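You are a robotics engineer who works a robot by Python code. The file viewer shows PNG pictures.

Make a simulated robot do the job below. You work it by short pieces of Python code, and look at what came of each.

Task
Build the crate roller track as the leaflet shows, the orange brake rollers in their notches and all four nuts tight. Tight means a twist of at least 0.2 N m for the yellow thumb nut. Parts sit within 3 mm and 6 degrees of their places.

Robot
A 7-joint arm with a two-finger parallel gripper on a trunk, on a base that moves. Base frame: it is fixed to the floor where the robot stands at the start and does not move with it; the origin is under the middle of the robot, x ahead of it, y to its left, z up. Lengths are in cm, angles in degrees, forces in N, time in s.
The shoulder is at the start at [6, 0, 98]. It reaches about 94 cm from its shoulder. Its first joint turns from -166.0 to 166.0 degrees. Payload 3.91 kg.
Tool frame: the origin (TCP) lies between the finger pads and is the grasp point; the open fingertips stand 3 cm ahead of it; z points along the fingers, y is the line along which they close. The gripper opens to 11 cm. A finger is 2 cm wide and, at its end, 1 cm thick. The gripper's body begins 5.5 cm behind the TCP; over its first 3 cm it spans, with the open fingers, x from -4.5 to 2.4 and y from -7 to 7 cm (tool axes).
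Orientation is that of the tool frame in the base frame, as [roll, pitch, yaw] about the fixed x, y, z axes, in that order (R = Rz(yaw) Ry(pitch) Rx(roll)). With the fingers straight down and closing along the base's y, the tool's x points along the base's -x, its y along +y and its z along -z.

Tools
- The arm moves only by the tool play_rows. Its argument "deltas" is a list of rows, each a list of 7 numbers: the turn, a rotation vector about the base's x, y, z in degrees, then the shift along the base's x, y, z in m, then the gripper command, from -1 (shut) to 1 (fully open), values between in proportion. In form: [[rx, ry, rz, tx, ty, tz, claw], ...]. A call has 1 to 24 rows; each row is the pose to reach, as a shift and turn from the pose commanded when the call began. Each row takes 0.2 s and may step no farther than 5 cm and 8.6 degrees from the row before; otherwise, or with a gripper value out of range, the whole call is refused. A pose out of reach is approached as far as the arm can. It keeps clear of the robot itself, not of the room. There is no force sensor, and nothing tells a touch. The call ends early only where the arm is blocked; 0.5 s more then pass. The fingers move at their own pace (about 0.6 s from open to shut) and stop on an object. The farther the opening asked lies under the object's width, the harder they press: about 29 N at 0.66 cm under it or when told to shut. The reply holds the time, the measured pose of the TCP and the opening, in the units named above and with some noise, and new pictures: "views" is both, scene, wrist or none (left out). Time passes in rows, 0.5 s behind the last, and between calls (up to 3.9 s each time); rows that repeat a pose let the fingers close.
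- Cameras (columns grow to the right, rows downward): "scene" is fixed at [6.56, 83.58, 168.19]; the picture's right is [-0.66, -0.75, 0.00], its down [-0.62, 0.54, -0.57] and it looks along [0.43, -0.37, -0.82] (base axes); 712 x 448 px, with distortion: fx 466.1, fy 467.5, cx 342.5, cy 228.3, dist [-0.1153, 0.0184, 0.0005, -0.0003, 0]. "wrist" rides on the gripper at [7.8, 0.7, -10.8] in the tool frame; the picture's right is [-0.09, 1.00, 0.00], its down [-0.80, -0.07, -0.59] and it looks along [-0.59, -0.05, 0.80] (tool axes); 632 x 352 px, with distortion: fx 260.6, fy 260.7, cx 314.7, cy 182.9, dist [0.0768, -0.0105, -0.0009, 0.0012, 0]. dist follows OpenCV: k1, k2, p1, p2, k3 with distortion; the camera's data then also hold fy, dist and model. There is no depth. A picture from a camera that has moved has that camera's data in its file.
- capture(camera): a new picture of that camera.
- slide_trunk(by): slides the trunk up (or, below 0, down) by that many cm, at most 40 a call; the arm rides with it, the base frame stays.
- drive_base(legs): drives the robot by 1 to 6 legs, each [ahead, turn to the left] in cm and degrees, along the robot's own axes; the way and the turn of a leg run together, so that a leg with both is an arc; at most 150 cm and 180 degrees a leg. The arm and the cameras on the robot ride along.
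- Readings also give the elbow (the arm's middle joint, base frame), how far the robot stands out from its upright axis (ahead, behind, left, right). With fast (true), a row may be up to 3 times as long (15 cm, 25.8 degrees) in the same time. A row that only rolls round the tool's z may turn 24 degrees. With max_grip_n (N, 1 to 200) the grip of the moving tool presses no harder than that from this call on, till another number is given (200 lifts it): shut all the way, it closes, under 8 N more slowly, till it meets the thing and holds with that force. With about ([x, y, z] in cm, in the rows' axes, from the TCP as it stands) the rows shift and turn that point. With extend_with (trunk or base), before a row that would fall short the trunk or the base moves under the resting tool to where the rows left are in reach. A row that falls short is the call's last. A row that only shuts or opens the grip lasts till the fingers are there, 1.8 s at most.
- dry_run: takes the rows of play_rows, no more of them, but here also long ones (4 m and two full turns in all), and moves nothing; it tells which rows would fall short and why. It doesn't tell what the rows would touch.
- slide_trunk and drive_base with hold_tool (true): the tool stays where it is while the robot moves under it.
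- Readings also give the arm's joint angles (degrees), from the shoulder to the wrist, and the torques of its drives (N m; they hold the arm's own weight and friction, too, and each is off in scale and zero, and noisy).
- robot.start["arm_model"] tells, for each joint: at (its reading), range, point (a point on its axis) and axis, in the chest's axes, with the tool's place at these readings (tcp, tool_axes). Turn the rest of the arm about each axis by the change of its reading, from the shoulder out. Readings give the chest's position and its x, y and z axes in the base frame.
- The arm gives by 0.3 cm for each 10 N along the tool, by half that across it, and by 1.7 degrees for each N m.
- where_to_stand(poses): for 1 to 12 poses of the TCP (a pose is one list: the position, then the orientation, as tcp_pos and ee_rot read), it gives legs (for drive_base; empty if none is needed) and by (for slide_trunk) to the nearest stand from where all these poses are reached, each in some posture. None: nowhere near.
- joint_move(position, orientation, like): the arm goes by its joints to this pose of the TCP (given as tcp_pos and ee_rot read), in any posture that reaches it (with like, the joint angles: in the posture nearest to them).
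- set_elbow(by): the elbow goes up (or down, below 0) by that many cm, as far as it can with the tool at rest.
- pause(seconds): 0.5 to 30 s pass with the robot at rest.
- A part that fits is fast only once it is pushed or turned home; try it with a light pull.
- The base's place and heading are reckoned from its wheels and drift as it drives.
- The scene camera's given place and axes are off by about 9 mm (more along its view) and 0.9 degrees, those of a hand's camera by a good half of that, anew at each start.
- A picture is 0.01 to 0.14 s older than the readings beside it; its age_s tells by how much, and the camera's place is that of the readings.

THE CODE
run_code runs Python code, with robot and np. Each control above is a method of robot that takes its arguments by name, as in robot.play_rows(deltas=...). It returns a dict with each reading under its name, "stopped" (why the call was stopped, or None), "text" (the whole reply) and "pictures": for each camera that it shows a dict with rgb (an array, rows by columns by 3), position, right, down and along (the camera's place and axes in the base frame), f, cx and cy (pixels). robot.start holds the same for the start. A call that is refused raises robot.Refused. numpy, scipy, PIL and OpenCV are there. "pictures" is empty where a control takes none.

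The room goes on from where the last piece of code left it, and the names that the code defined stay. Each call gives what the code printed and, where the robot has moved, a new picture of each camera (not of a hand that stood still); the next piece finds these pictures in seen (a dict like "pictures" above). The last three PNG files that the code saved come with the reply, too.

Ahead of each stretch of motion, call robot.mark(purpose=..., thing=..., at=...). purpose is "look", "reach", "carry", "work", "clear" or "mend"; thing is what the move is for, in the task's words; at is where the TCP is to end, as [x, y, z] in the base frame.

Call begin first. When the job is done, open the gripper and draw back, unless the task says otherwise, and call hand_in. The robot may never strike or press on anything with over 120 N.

Request:
begin()

```text
The code runs in /workdir/runs/start0.
time_s: 0.0
tcp_pos: [39.98, 9.97, 110.23]
ee_rot: [-180.0, 0.0, 180.0]
opening: 11.0
joint angles: [-10.1, -4.8, 5.9, 109.8, 0.5, 74.9, 15.8]
joint torques: [-0.06, -7.83, -0.06, -8.32, -0.07, 0.04, -0.04]
elbow: [6.74, 0.57, 136.22]
trunk travel left (down, up): [-42.5, 18.5]
robot x, y, heading: [-0.05, -0.1, -0.1]
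stands out: [44.8, 25.0, 28.1, 25.8]
chest position: [-0.02, 0.03, 97.96]
chest axes: [[1.0, 0.0, 0.0], [0.0, 1.0, -0.0001], [0.0, 0.0001, 1.0]]
at 0 s; pictures: scene, wrist
```

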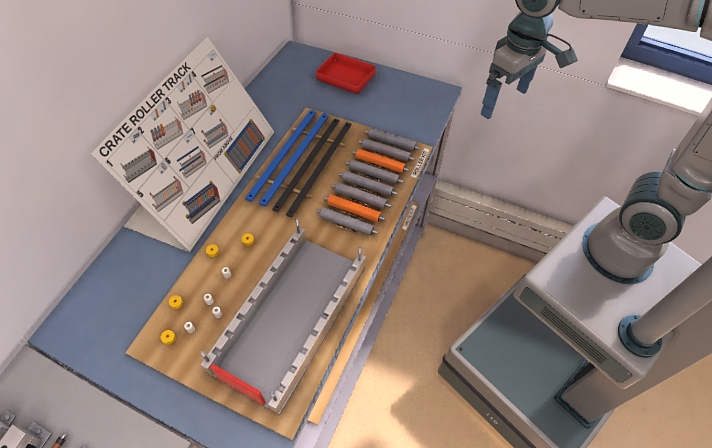

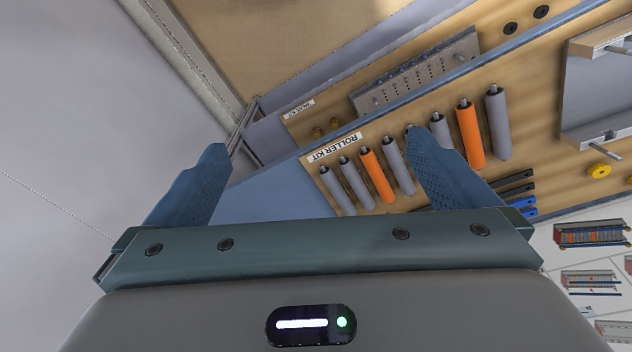

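```python
import cv2, os
from PIL import Image
print(robot.start.keys())
for k,v in robot.start.items():
    if k not in('pictures',): print(k, v)
for c,p in robot.start['pictures'].items():
    print(c,{k:v for k,v in p.items() if k!='rgb'})
s=robot.start['pictures']['scene']['rgb']
def crop(img,x0,y0,x1,y1,sc,name):
    im=Image.fromarray(img[y0:y1,x0:x1]).resize((int((x1-x0)*sc),int((y1-y0)*sc)),Image.LANCZOS); im.save(name)
crop(s,80,25,290,260,5,'leaf.png')
crop(s,110,90,450,448,3.5,'tab.png')
print(os.listdir('.'))
```

```text
dict_keys(['stopped', 'text', 'time_s', 'tcp_pos', 'ee_rot', 'opening', 'joint angles', 'joint torques', 'elbow', 'trunk travel left (down, up)', 'robot x, y, heading', 'stands out', 'chest position', 'chest axes', 'pictures', 'arm_model'])
stopped None
text time_s: 0.0
tcp_pos: [39.98, 9.97, 110.23]
ee_rot: [-180.0, 0.0, 180.0]
opening: 11.0
joint angles: [-10.1, -4.8, 5.9, 109.8, 0.5, 74.9, 15.8]
joint torques: [-0.06, -7.83, -0.06, -8.32, -0.07, 0.04, -0.04]
elbow: [6.74, 0.57, 136.22]
trunk travel left (down, up): [-42.5, 18.5]
robot x, y, heading: [-0.05, -0.1, -0.1]
stands out: [44.8, 25.0, 28.1, 25.8]
chest position: [-0.02, 0.03, 97.96]
chest axes: [[1.0, 0.0, 0.0], [0.0, 1.0, -0.0001], [0.0, 0.0001, 1.0]]
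time_s 0.0
tcp_pos [39.98, 9.97, 110.23]
ee_rot [-180.0, 0.0, 180.0]
opening 11.0
joint angles [-10.1, -4.8, 5.9, 109.8, 0.5, 74.9, 15.8]
joint torques [-0.06, -7.83, -0.06, -8.32, -0.07, 0.04, -0.04]
elbow [6.74, 0.57, 136.22]
trunk travel left (down, up) [-42.5, 18.5]
robot x, y, heading [-0.05, -0.1, -0.1]
stands out [44.8, 25.0, 28.1, 25.8]
chest position [-0.02, 0.03, 97.96]
chest axes [[1.0, 0.0, 0.0], [0.0, 1.0, -0.0001], [0.0, 0.0001, 1.0]]
arm_model {'at': [-10.06, -4.8, 5.85, 109.84, 0.51, 74.93, 15.75], 'range': [[-164.0, 164.0], [-84.0, 118.0], [-147.0, 147.0], [2.0, 147.0], [-164.0, 164.0], [-115.0, 115.0], [-172.0, 172.0]], 'point': [[6.0, -0.01, -15.99], [6.0, -0.01, 0.01], [5.06, -0.18, 11.37], [6.49, 0.47, 38.19], [17.84, 3.7, 38.93], [39.96, 9.94, 32.74], [39.96, 9.94, 25.74]], 'axis': [[0.0, 0.0001, -1.0], [-0.1746, 0.9846, 0.0001], [-0.0823, -0.0147, 0.9965], [-0.2737, 0.9618, -0.0084], [0.9294, 0.2622, -0.2598], [-0.2715, 0.9624, 0.0001], [0.0001, 0.0001, -1.0]], 'slides': [False, False, False, False, False, False, False], 'tcp': [39.96, 9.94, 12.24], 'tool_axes': [[-1.0, 0.0, -0.0001], [0.0, 1.0, 0.0001], [0.0001, 0.0001, -1.0]]}
scene {'position': array([  6.56,  83.58, 168.19]), 'right': array([-0.6563, -0.7545,  0.    ]), 'down': array([-0.6195,  0.5388, -0.5709]), 'along': array([ 0.4308, -0.3747, -0.821 ]), 'f': 466.1, 'cx': 342.5, 'cy': 228.3, 'fy': 467.5, 'dist': array([-0.1153,  0.0184,  0.0005, -0.0003,  0.    ]), 'model': 'radial', 'age_s': 0.027}
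wrist {'position': array([ 32.36,  10.88, 120.91]), 'right': array([0.0875, 0.9961, 0.    ]), 'down': array([ 0.8011, -0.0704,  0.5944]), 'along': array([ 0.5921, -0.052 , -0.8042]), 'f': 260.6, 'cx': 314.7, 'cy': 182.9, 'fy': 260.7, 'dist': array([ 0.0768, -0.0105, -0.0009,  0.0012,  0.    ]), 'model': 'radial', 'age_s': 0.034}
['now.json', '.link', 'leaf.png', '.new', '.mark', 'tab.png', '.shown', 'printed.txt', 'pics']
at 0 s; pictures: leaf.png, tab.png
```

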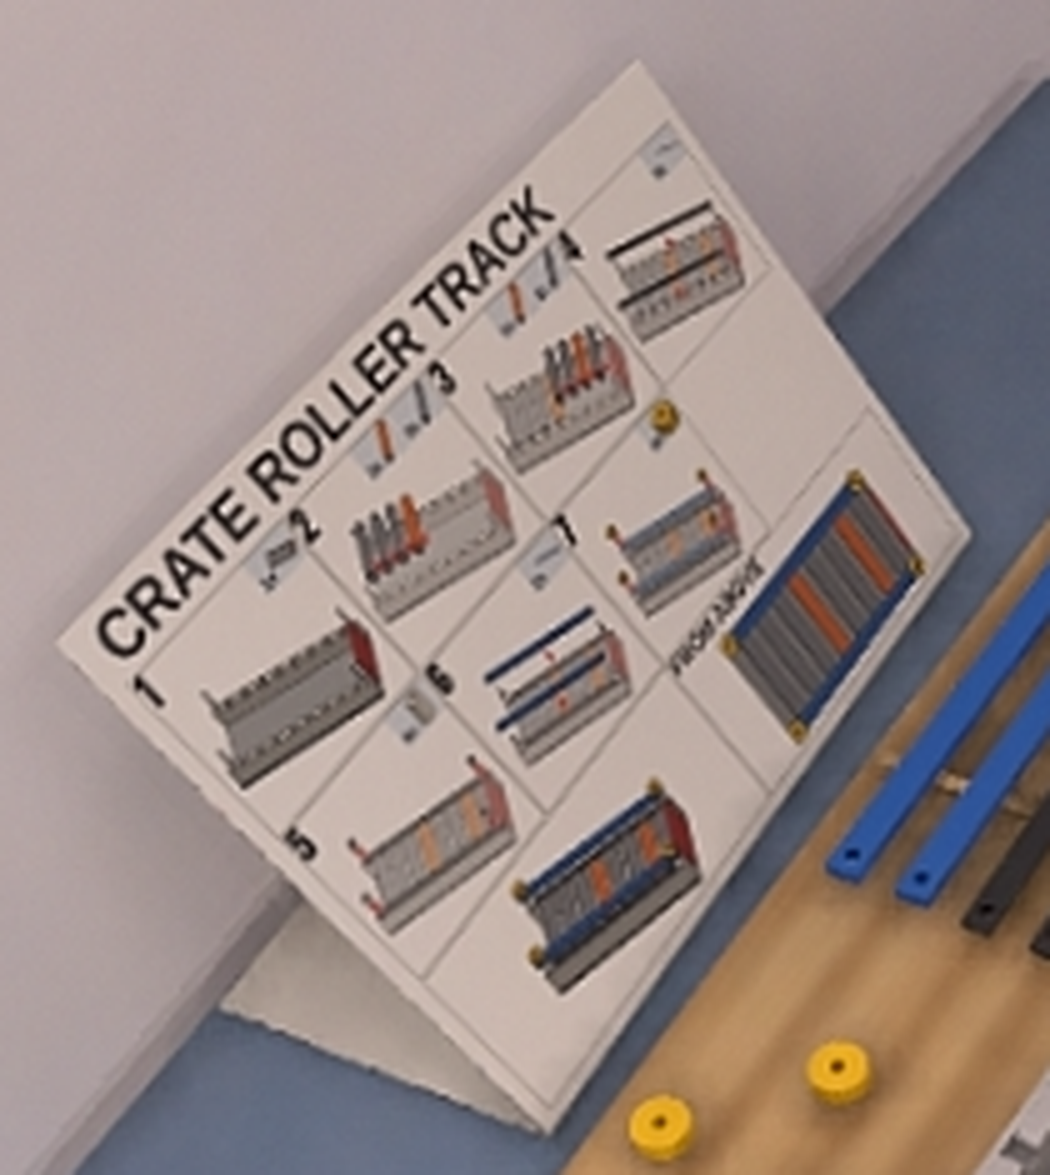

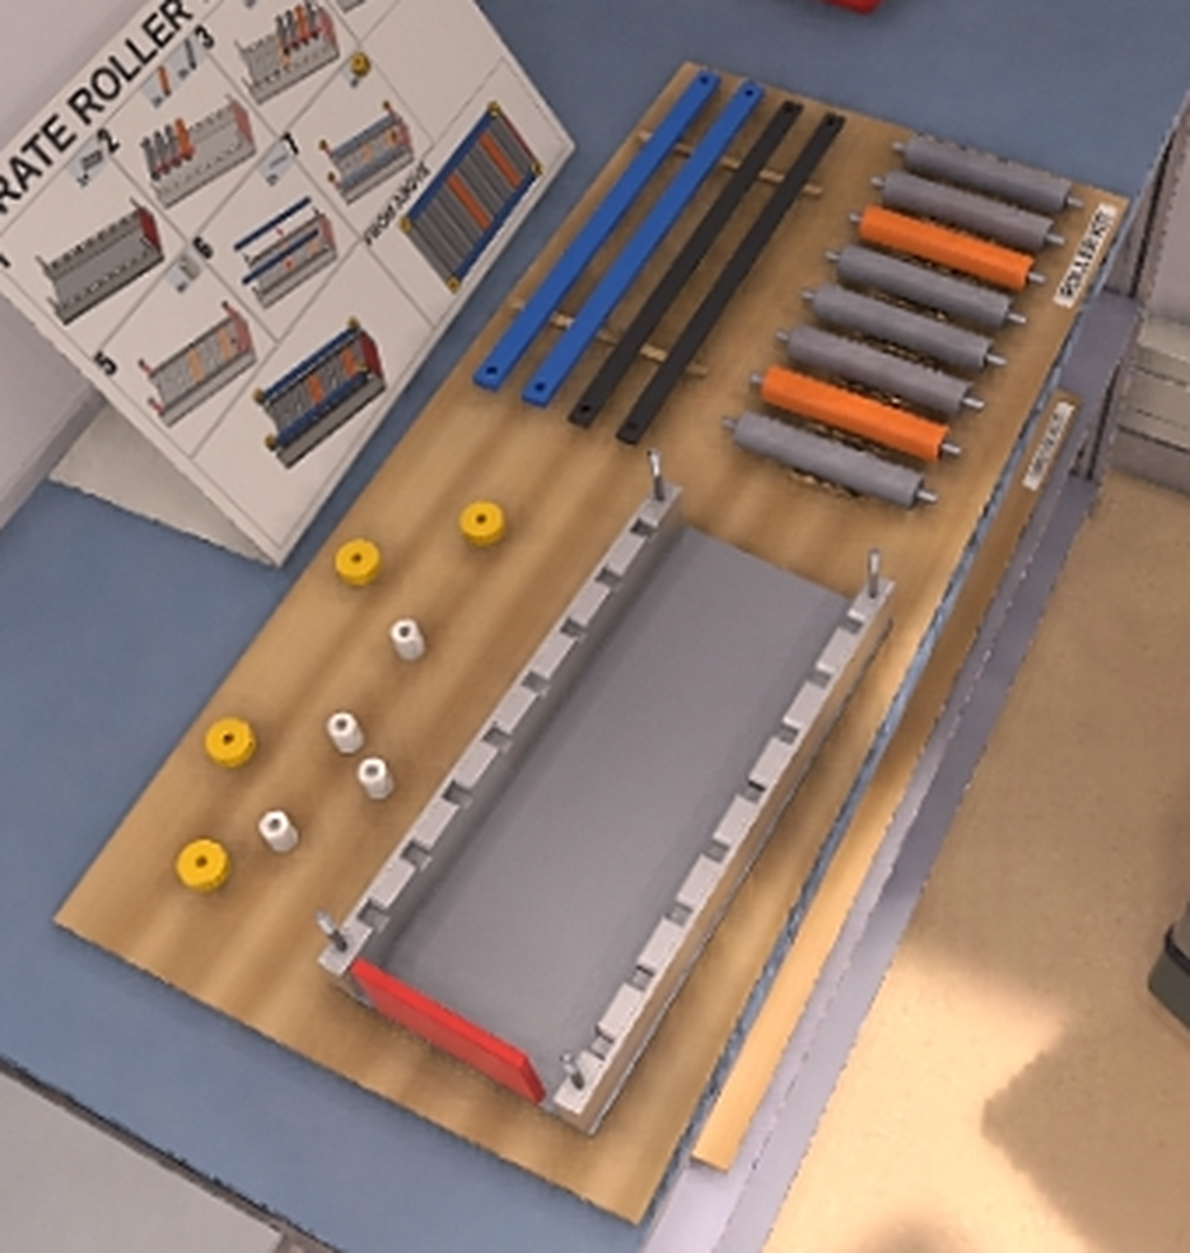

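```python
def avgcap(cam,n=8):
    ps=[robot.capture(camera=cam)['pictures'][cam] for i in range(n)]
    p=dict(ps[-1]); p['rgbf']=np.mean([q['rgb'].astype(float) for q in ps],0); p['rgb']=np.clip(p['rgbf']+.5,0,255).astype(np.uint8)
    for k in ('position','right','down','along'): p[k]=np.mean([q[k] for q in ps],0)
    return p
S0=avgcap('scene',12); W0=avgcap('wrist',12)
src=np.float32([[91,153],[207.5,37],[274.5,132],[189.5,252]])
dst=np.float32([[0,0],[1400,0],[1400,1000],[0,1000]])
H=cv2.getPerspectiveTransform(src,dst)
Image.fromarray(cv2.warpPerspective(S0['rgb'],H,(1400,1000),flags=cv2.INTER_LANCZOS4)).save('leaf.png')
crop(W0['rgb'],250,0,632,352,4,'w.png')
r=robot.capture(camera='scene'); print(r['text'])
```

```text
taken
at 0 s; pictures: leaf.png, w.png
```

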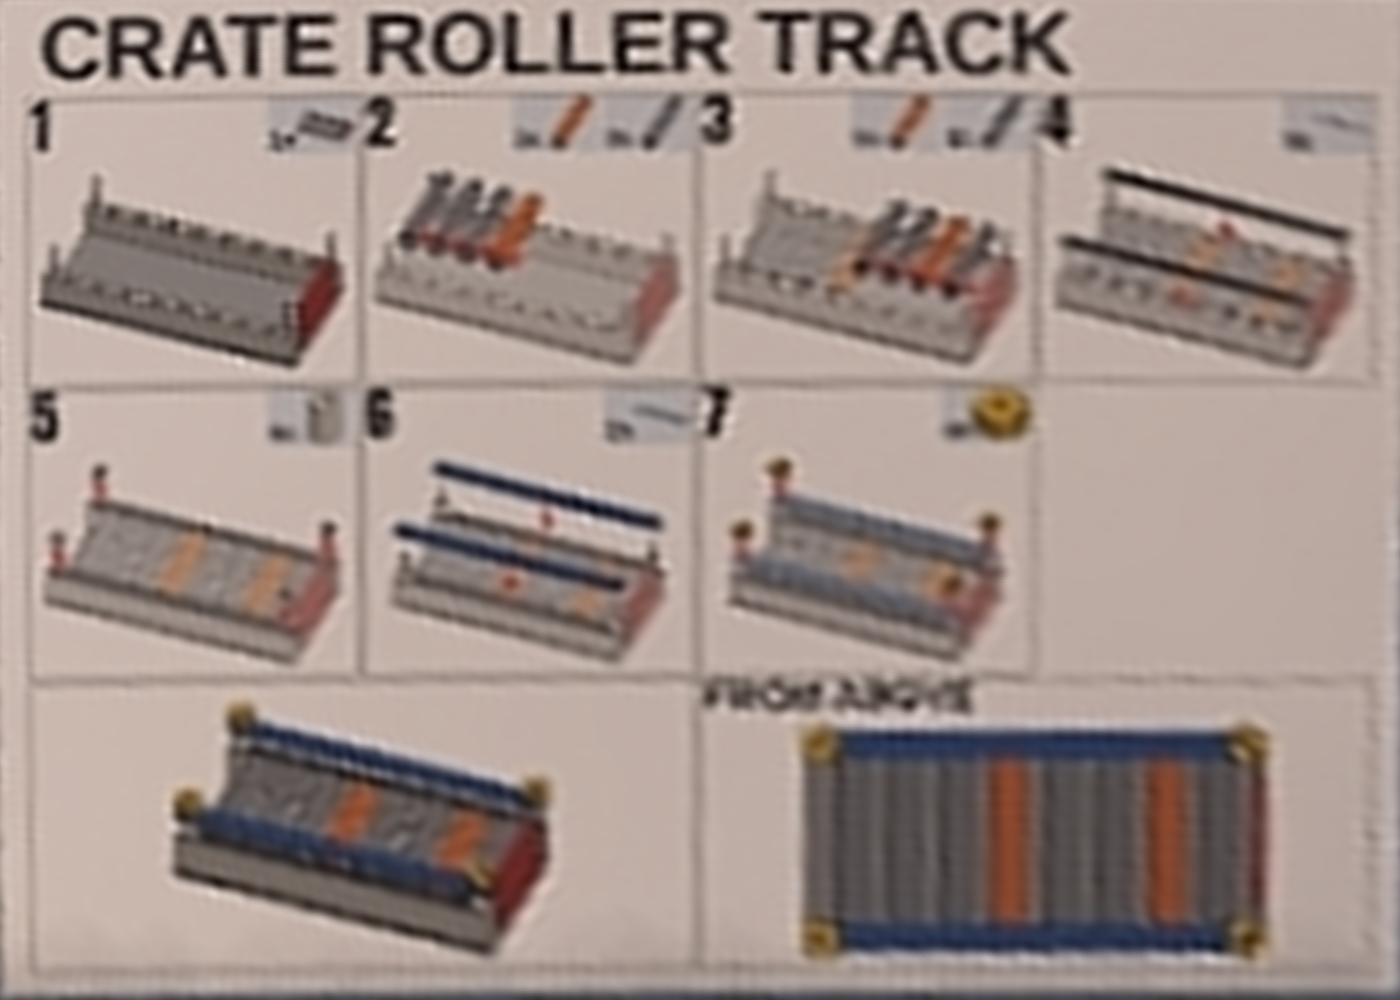

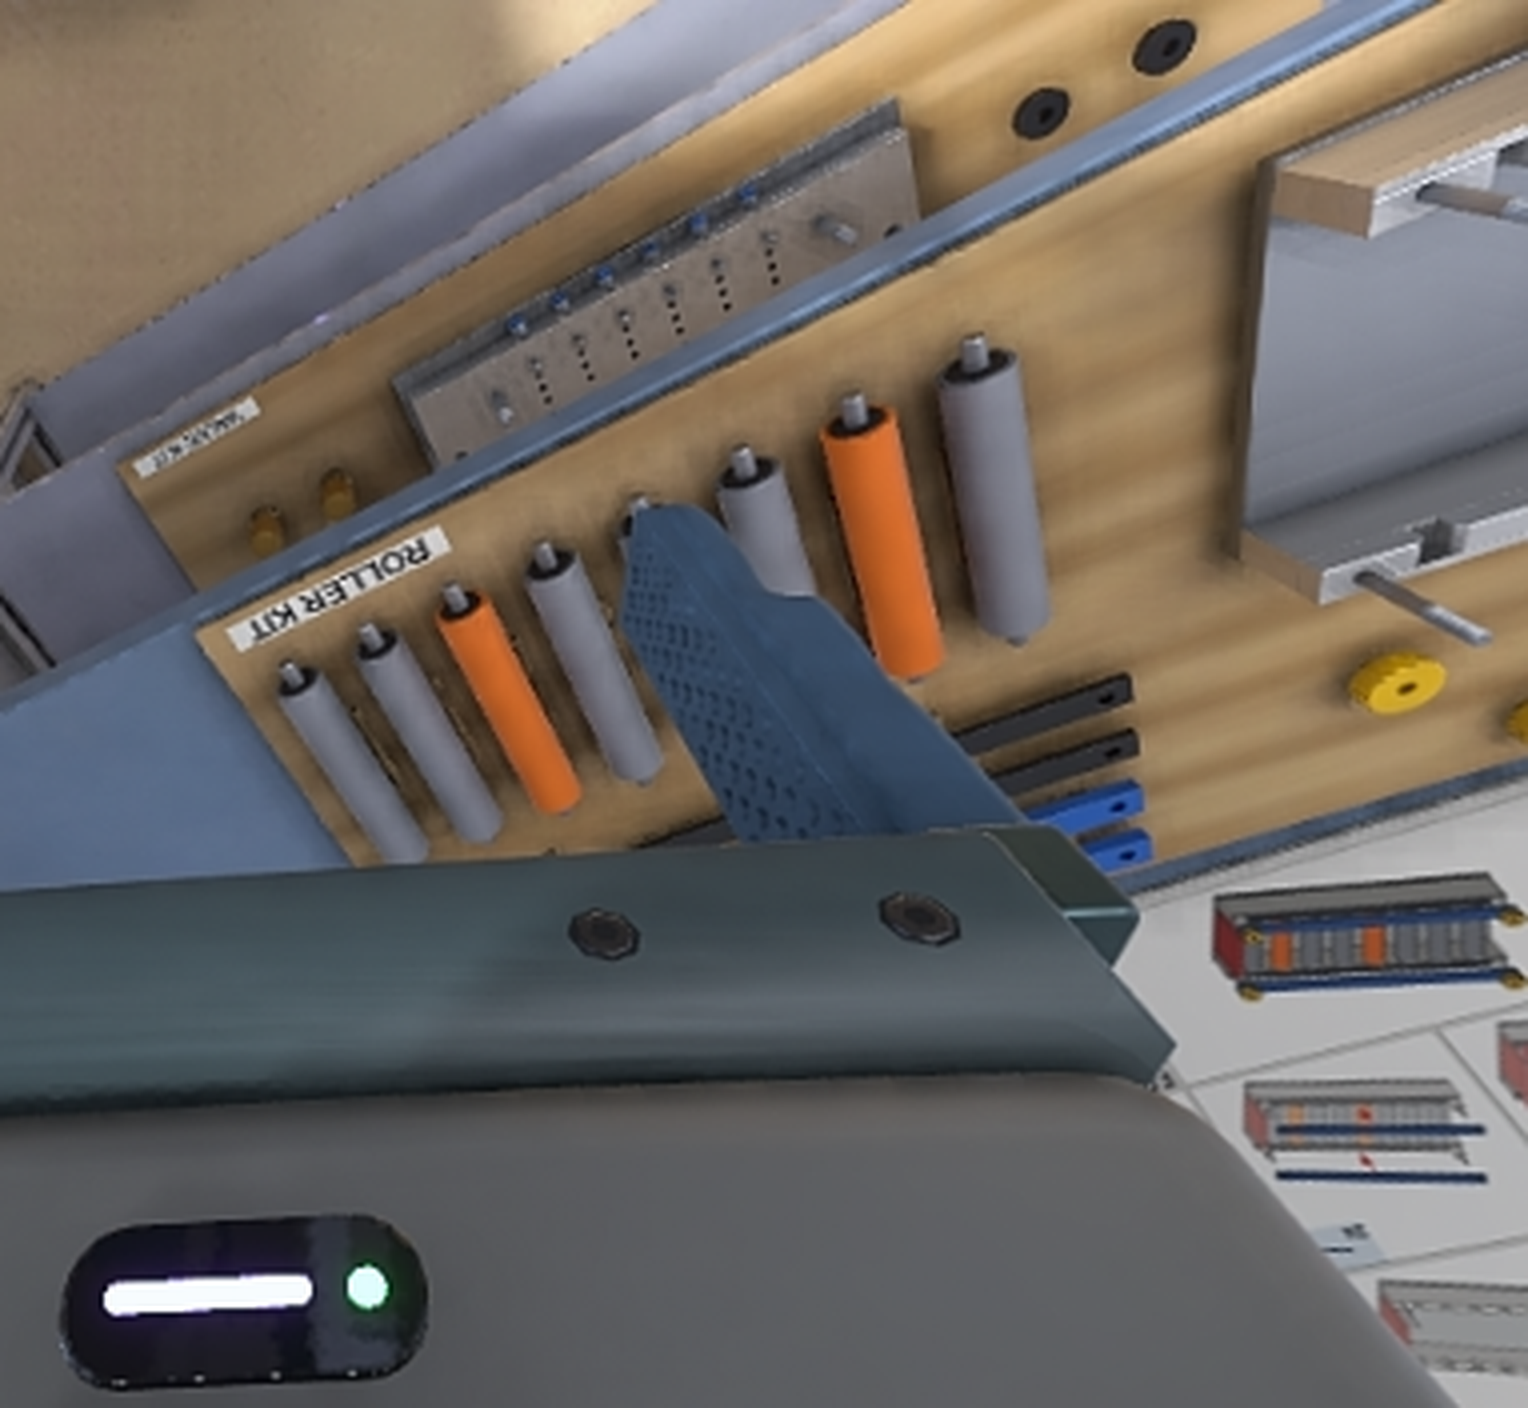

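```python
from scipy.spatial.transform import Rotation as Rot
from scipy.optimize import least_squares
from PIL import ImageDraw
np.set_printoptions(precision=2,suppress=True,linewidth=160)
def KK(p): return np.array([[p['f'],0,p['cx']],[0,p['fy'],p['cy']],[0,0,1.]])
def RC(p):
    M=np.array([p['right'],p['down'],p['along']]).T
    u,s,vt=np.linalg.svd(M); return u@vt
def ray(p,uv):
    n=cv2.undistortPointsIter(np.array([[uv]],float),KK(p),np.array(p['dist']),None,None,(3,50,1e-9))[0,0]
    d=RC(p)@np.array([n[0],n[1],1]); return np.array(p['position'],float),d/np.linalg.norm(d)
def proj(p,X):
    X=np.atleast_2d(np.array(X,float)); Y=(X-p['position'])@RC(p)
    uv,_=cv2.projectPoints(Y,np.zeros(3),np.zeros(3),KK(p),np.array(p['dist'])); return uv[:,0]
def atz(p,uv,z):
    o,d=ray(p,uv); return o+d*(z-o[2])/d[2]
def tri(obs):
    A=np.zeros((3,3));b=np.zeros(3); rs=[ray(p,uv) for p,uv in obs]
    for o,d in rs:
        M=np.eye(3)-np.outer(d,d);A+=M;b+=M@o
    X=np.linalg.solve(A,b); return X,[np.linalg.norm(np.cross(X-o,d)) for o,d in rs]
def zoom(p,x0,y0,x1,y1,sc,name,pts=None,lines=None,grid=10,gain=1.0):
    img=p['rgbf'] if 'rgbf' in p else p['rgb'].astype(float)
    M=np.array([[sc,0,-x0*sc],[0,sc,-y0*sc]],float)
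    out=cv2.warpAffine(img.astype(np.float32),M,(int((x1-x0)*sc),int((y1-y0)*sc)),flags=cv2.INTER_CUBIC)
    im=Image.fromarray(np.clip(out*gain,0,255).astype(np.uint8)); d=ImageDraw.Draw(im)
    if grid:
        for x in range(int(np.ceil(x0/grid)*grid),int(x1),grid):
            d.line([((x-x0)*sc,0),((x-x0)*sc,8)],fill=(255,255,0)); d.text(((x-x0)*sc+2,8),str(x),fill=(255,255,0))
        for y in range(int(np.ceil(y0/grid)*grid),int(y1),grid):
            d.line([(0,(y-y0)*sc),(8,(y-y0)*sc)],fill=(255,255,0)); d.text((10,(y-y0)*sc-4),str(y),fill=(255,255,0))
    if lines is not None:
        for L in lines:
            d.line([((u-x0)*sc,(v-y0)*sc) for u,v in L],fill=(0,255,0),width=1)
    if pts is not None:
        for u,v in pts:
            a,b=(u-x0)*sc,(v-y0)*sc; d.line([(a-4,b),(a+4,b)],fill=(255,0,255)); d.line([(a,b-4),(a,b+4)],fill=(255,0,255))
    if name: im.save(name)
    return im
zoom(S0,235,100,445,280,7,'a.png')
zoom(S0,120,210,380,445,5.5,'b.png')
zoom(W0,290,20,632,230,4.5,'c.png')
```

```text
at 0 s; pictures: a.png, b.png, c.png
```

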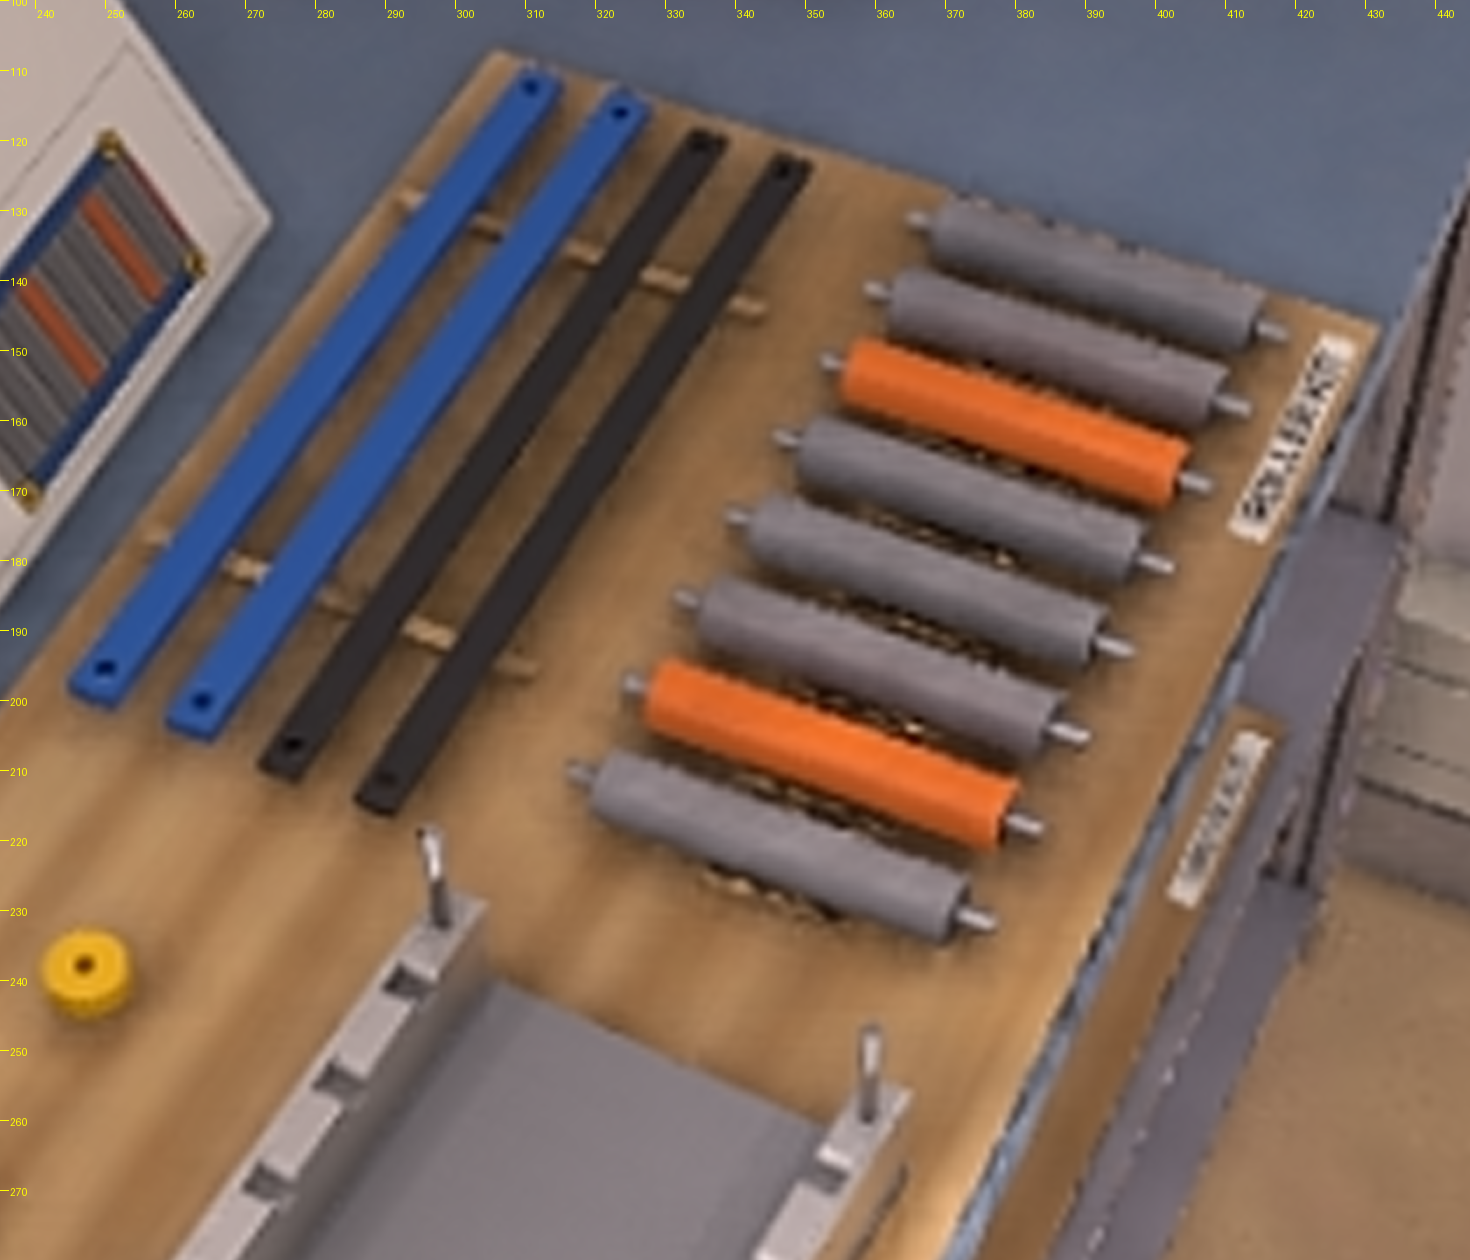

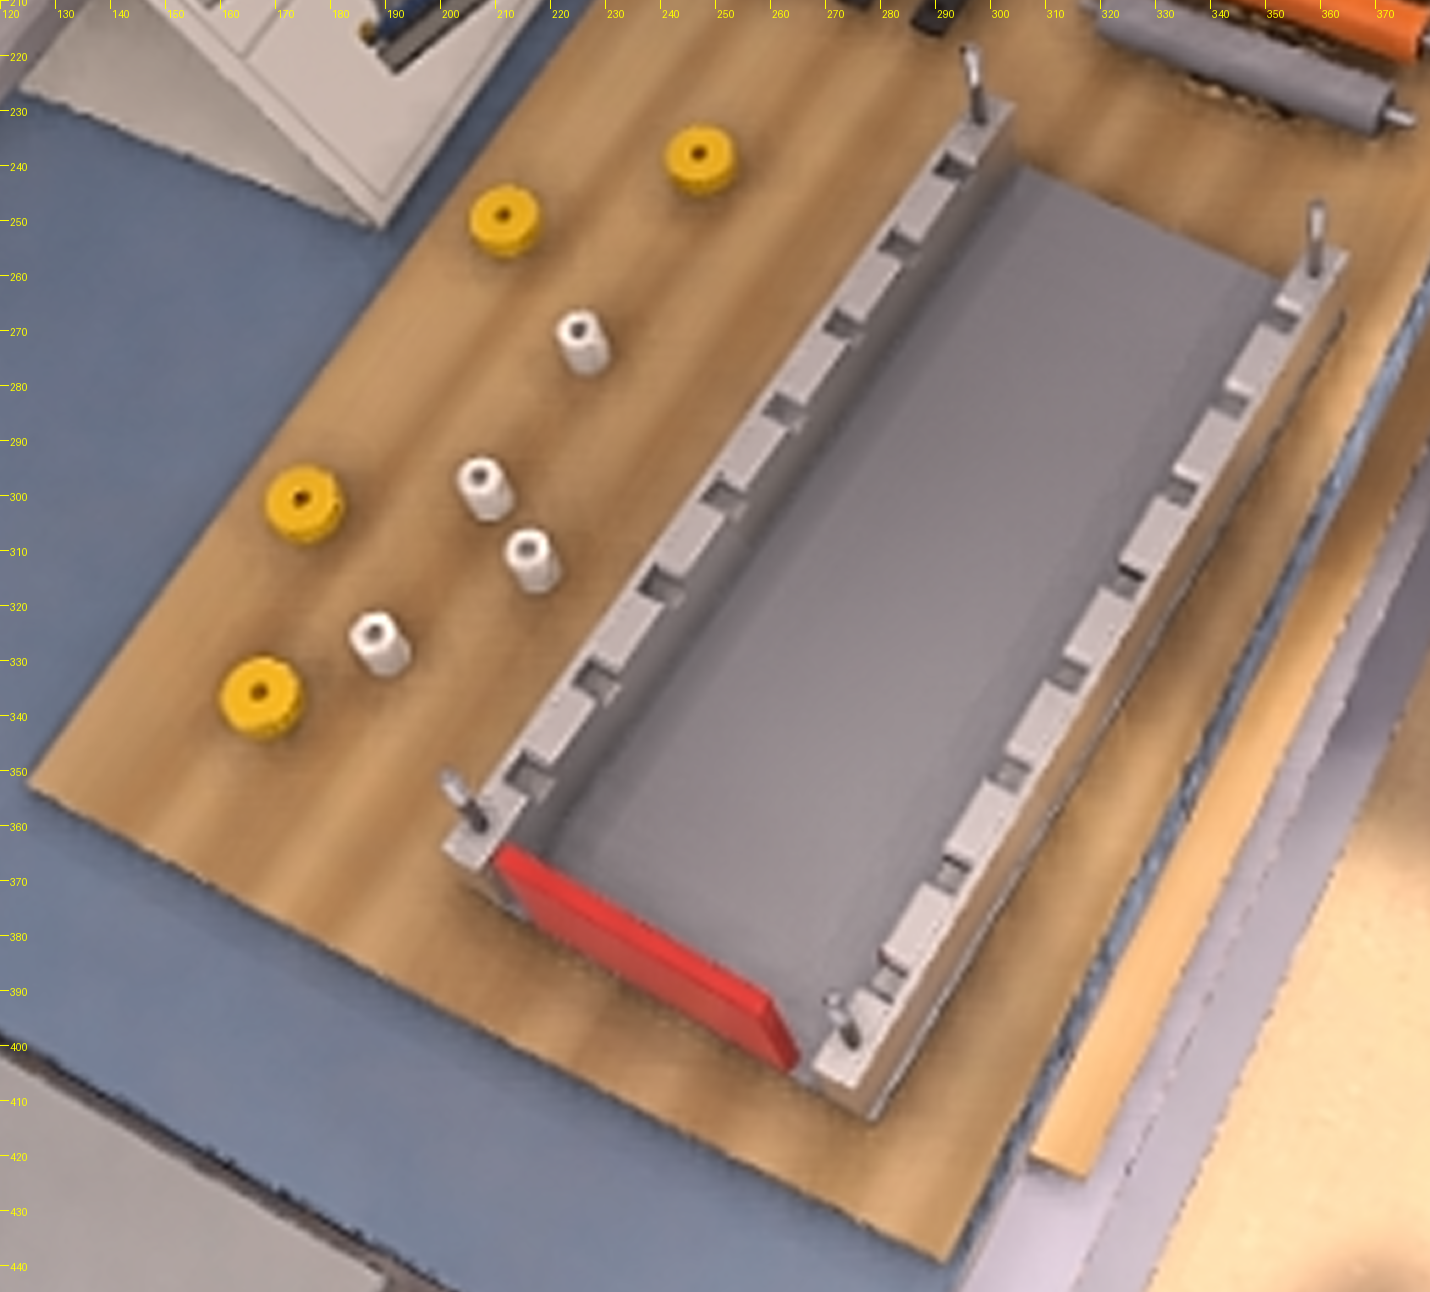

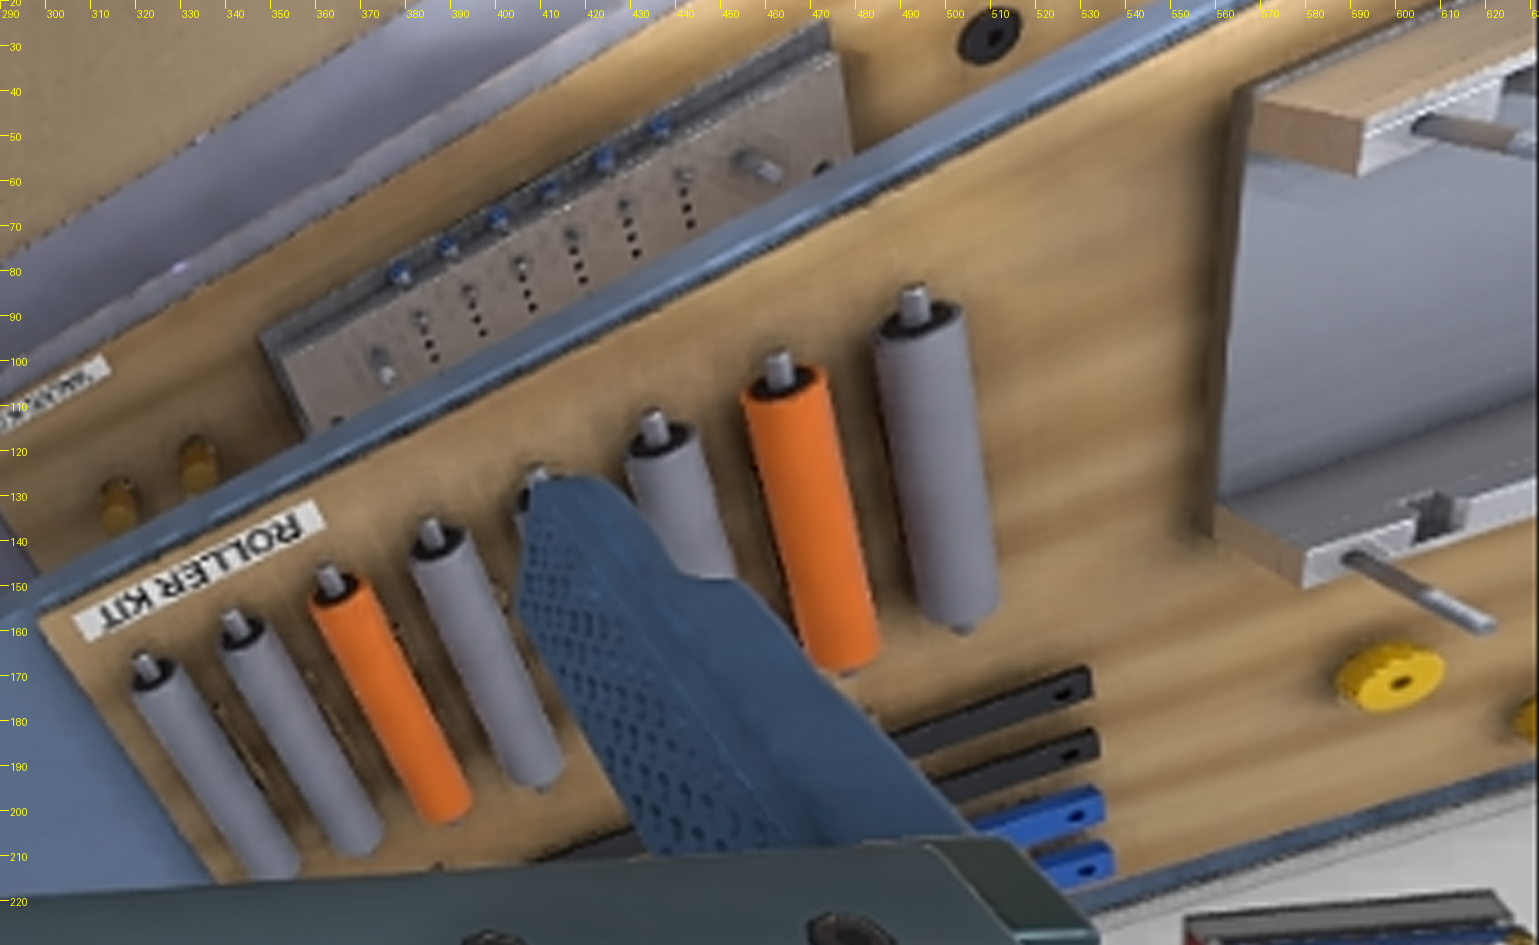

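```python
A=lambda x,y:(235+x/7,100+y/7)
B=lambda x,y:(120+x/5.5,210+y/5.5)
C=lambda x,y:(290+x/4.5,20+y/4.5)
pairs={'boardcorner':(A(1380,326),C(38,622)),
'r1tip':(A(996,922),C(915,291)),'r2tip':(A(1044,828),C(779,356)),'r3tip':(A(1088,738),C(652,415)),'r5tip':(A(1172,567),C(429,523)),'r6tip':(A(1211,486),C(327,569)),'r7tip':(A(1250,409),C(232,614)),'r8tip':(A(1286,334),C(144,657)),
'k1':(A(386,780),C(1063,693)),'k2':(A(293,745),C(1071,755)),'b1':(A(202,700),C(1078,816)),'b2':(A(105,667),C(1087,870)),
'nut1':(A(85,964),C(1401,683)),'studFbase':(A(441,922),C(1350,558)),'studFtop':(A(429,832),C(1487,626)),'studNbase':(A(868,1116),C(1421,126))}
for k,(a,c) in pairs.items():
    X,e=tri([(S0,a),(W0,c)]); print(k,X,np.round(e,2))
```

```text
boardcorner [58.85  5.33 76.6 ] [0.16 0.16]
r1tip [47.5  37.12 78.4 ] [0.1 0.1]
r2tip [49.24 33.23 78.41] [0.08 0.08]
r3tip [51.05 29.33 78.31] [0.11 0.11]
r5tip [54.63 21.57 78.32] [0.09 0.09]
r6tip [56.43 17.64 78.23] [0.15 0.15]
r7tip [58.19 13.72 78.23] [0.14 0.14]
r8tip [59.97  9.88 78.3 ] [0.14 0.14]
k1 [65.75 48.76 77.92] [0.21 0.21]
k2 [69.15 50.29 77.95] [0.16 0.16]
b1 [72.62 51.65 78.23] [0.2 0.2]
b2 [76.19 53.37 78.15] [0.19 0.19]
nut1 [66.11 61.07 78.27] [0.17 0.17]
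studFbase [57.51 52.38 81.9 ] [0.16 0.16]
studFtop [57.42 52.4  86.79] [0.23 0.23]
studNbase [43.21 46.91 82.01] [0.09 0.09]
at 0 s; pictures: none, as the robot has not moved
```

```python
P={}
for k,uv,z in [('FO',B(979,120),81.95),('NO',B(1315,272),81.95),('FR',B(481,826),81.95),('NR',B(853,1043),81.95),
 ('nut1',B(699,153),78.27),('nut2',B(504,214),78.27),('nut3',B(301,498),78.27),('nut4',B(259,692),78.27),
 ('sp1',B(578,330),79.2),('sp2',B(479,476),79.2),('sp3',B(527,549),79.2),('sp4',B(374,634),79.2),
 ('k1a',A(386,780),77.95),('k1b',A(784,169),77.95),('k2a',A(293,745),77.95),('k2b',A(702,142),77.95),('b1a',A(202,700),78.2),('b1b',A(620,112),78.2),('b2a',A(105,667),78.2),('b2b',A(531,87),78.2),
 ('bc1',A(1380,326),76.6),('bc2',A(497,50),76.6),('bc3',B(28,787),76.6),('bc4',B(945,1262),76.6),
 ('r1n',A(996,922),78.3),('r1f',A(568,770),78.3),('r8n',A(1286,334),78.3),('r8f',A(908,218),78.3)]:
    P[k]=atz(S0,uv,z); print(k,P[k])
def dd(a,b):
    d=P[b]-P[a]; print(a,b,round(np.linalg.norm(d[:2]),2),round(np.degrees(np.arctan2(d[1],d[0])),2))
for a,b in [('FO','FR'),('NO','NR'),('NO','FO'),('NR','FR'),('k1b','k1a'),('k2b','k2a'),('b1b','b1a'),('b2b','b2a'),('bc1','bc2'),('bc1','bc4'),('bc2','bc3'),('bc4','bc3'),('r1n','r1f'),('r8n','r8f'),('r8n','r1n')]: dd(a,b)
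def topview(p,z,x0,x1,y0,y1,sc):
    xs=np.arange(x1,x0,-1/sc); ys=np.arange(y1,y0,-1/sc)
    Y,X=np.meshgrid(ys,xs); uv=proj(p,np.c_[X.ravel(),Y.ravel(),np.full(X.size,z)]).reshape(X.shape+(2,)).astype(np.float32)
    return cv2.remap(p['rgb'],uv[...,0],uv[...,1],cv2.INTER_CUBIC)
Image.fromarray(topview(S0,76.6,-10,125,-30,125,8)).save('a.png')
```

```text
FO [57.64 52.39 81.95]
NO [43.31 46.87 81.95]
FR [45.65 83.83 81.95]
NR [31.27 78.35 81.95]
nut1 [66.29 61.06 78.27]
nut2 [69.15 69.03 78.27]
nut3 [63.21 82.24 78.27]
nut4 [57.17 87.57 78.27]
sp1 [61.82 69.84 79.2 ]
sp2 [58.88 76.38 79.2 ]
sp3 [55.02 76.61 79.2 ]
sp4 [55.84 82.97 79.2 ]
k1a [65.98 48.71 77.95]
k1b [79.9  18.11 77.95]
k2a [69.33 50.24 77.95]
k2b [83.27 19.56 77.95]
b1a [72.89 51.57 78.2 ]
b1b [86.62 21.09 78.2 ]
b2a [76.39 53.32 78.2 ]
b2b [90.19 22.86 78.2 ]
bc1 [59.03  5.26 76.6 ]
bc2 [94.45 21.41 76.6 ]
bc3 [60.51 96.5  76.6 ]
bc4 [24.88 80.11 76.6 ]
r1n [47.65 37.05 78.3 ]
r1f [61.95 43.84 78.3 ]
r8n [60.13  9.81 78.3 ]
r8f [74.3  16.52 78.3 ]
FO FR 33.65 110.88
NO NR 33.7 110.93
NO FO 15.35 21.04
NR FR 15.38 20.86
k1b k1a 33.62 114.47
k2b k2a 33.7 114.43
b1b b1a 33.44 114.24
b2b b2a 33.44 114.38
bc1 bc2 38.92 24.51
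bc1 bc4 82.27 114.53
bc2 bc3 82.4 114.32
bc4 bc3 39.22 24.7
r1n r1f 15.83 25.38
r8n r8f 15.68 25.35
r8n r1n 29.97 114.61
at 0 s; pictures: a.png
```

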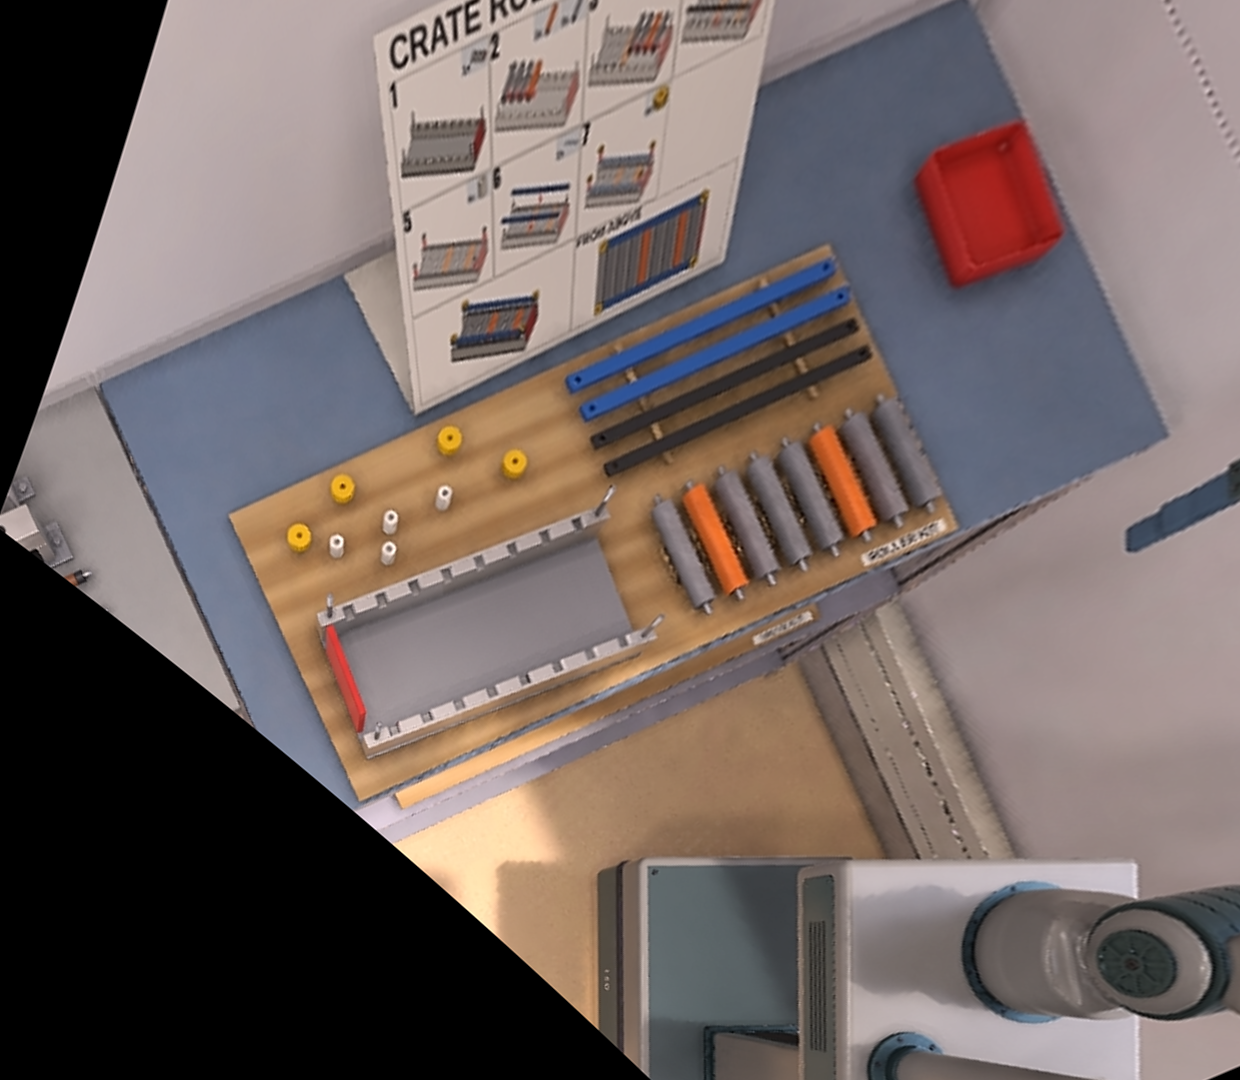

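```python
zoom(S0,400,180,712,448,4.5,'a.png')
AM=robot.start['arm_model']
q0=np.array(AM['at']); PT=np.array(AM['point']); AX=np.array(AM['axis']); AX/=np.linalg.norm(AX,axis=1)[:,None]; RNG=np.array(AM['range'])
def fk(q,all=False):
    R=np.eye(3);t=np.zeros(3);pts=[]
    for i in range(7):
        pts.append(R@PT[i]+t)
        Ri=Rot.from_rotvec(AX[i]*np.radians(q[i]-q0[i])).as_matrix()
        t=t+R@(PT[i]-Ri@PT[i]);R=R@Ri
    p=R@np.array(AM['tcp'])+t; Rt=R@np.array(AM['tool_axes']).T
    return (p,Rt,np.array(pts)) if all else (p,Rt)
print(fk(np.zeros(7),True))
def RT(psi): return Rot.from_euler('xyz',[180,0,180+psi],degrees=True).as_matrix()
for q4 in (2,10,20,30,40,100,120,130,140,147):
    p,R,pts=fk([0,0,0,q4,0,0,0],True); print(q4,np.linalg.norm(pts[5]-pts[1]))
for uv in [(450,347),(439,372),(524,276),(527,448),(604,196),(514,297),(619,393)]:
    print(uv,[atz(S0,uv,z) for z in (0,10,20,30,80)])
def eul(psi): return [180,0,((180+psi+180)%360)-180]
poses=[[54.8,40.4,81]+eul(25),[67.2,13.2,81]+eul(25),[83.3,38.1,80.5]+eul(114.5),[83.3,38.1,92]+eul(114.5),[43.3,46.9,86]+eul(21),[31.3,78.4,88]+eul(21),[69.2,69,80]+eul(25),[63.2,82.2,80]+eul(25),[57.2,87.6,80]+eul(25),[57.2,87.6,92]+eul(25)]
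print(robot.where_to_stand(poses=poses)['text'])
```

```text
(array([ 6.01, -0.02, 93.51]), array([[ 1.,  0.,  0.],
       [-0.,  1., -0.],
       [-0.,  0.,  1.]]), array([[  6.  ,  -0.01, -15.99],
       [  6.  ,  -0.01,   0.01],
       [  6.  ,  -0.01,  11.41],
       [  9.78,  -0.01,  38.01],
       [  6.  ,  -0.02,  49.21],
       [  6.  ,  -0.02,  73.01],
       [  6.  ,  -0.02,  80.01]]))
2 73.12452983104411
10 73.385039105342
20 73.20875285071162
30 72.47623214119366
40 71.1930804852512
100 52.7647459118671
120 43.12441581764045
130 37.799172412469495
140 32.19314370580978
147 28.126824070940106
(450, 347) [array([27.05, 11.91,  0.  ]), array([25.83, 16.17, 10.  ]), array([24.61, 20.43, 20.  ]), array([23.39, 24.69, 30.  ]), array([17.3, 46. , 80. ])]
(439, 372) [array([23.27, 22.11,  0.  ]), array([22.27, 25.77, 10.  ]), array([21.28, 29.42, 20.  ]), array([20.29, 33.08, 30.  ]), array([15.32, 51.35, 80.  ])]
(524, 276) [array([ 26.78, -34.54,   0.  ]), array([ 25.58, -27.51,  10.  ]), array([ 24.38, -20.49,  20.  ]), array([ 23.17, -13.47,  30.  ]), array([17.16, 21.65, 80.  ])]
(527, 448) [array([-15.67,  19.08,   0.  ]), array([-14.35,  22.91,  10.  ]), array([-13.03,  26.75,  20.  ]), array([-11.7 ,  30.58,  30.  ]), array([-5.1 , 49.76, 80.  ])]
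(604, 196) [array([  26.52, -100.51,    0.  ]), array([ 25.33, -89.57,  10.  ]), array([ 24.14, -78.62,  20.  ]), array([ 22.96, -67.67,  30.  ]), array([ 17.02, -12.95,  80.  ])]
(514, 297) [array([ 23.64, -23.47,   0.  ]), array([ 22.63, -17.11,  10.  ]), array([ 21.61, -10.74,  20.  ]), array([20.59, -4.38, 30.  ]), array([15.52, 27.45, 80.  ])]
(619, 393) [array([-28.09, -21.85,   0.  ]), array([-26.03, -15.58,  10.  ]), array([-23.97,  -9.31,  20.  ]), array([-21.91,  -3.04,  30.  ]), array([-11.61,  28.3 ,  80.  ])]
legs: [[0.0, 63.4], [33.54, 0.0], [0.0, -33.4]]
by: 0.0
at 0 s; pictures: scene, wrist, a.png
```

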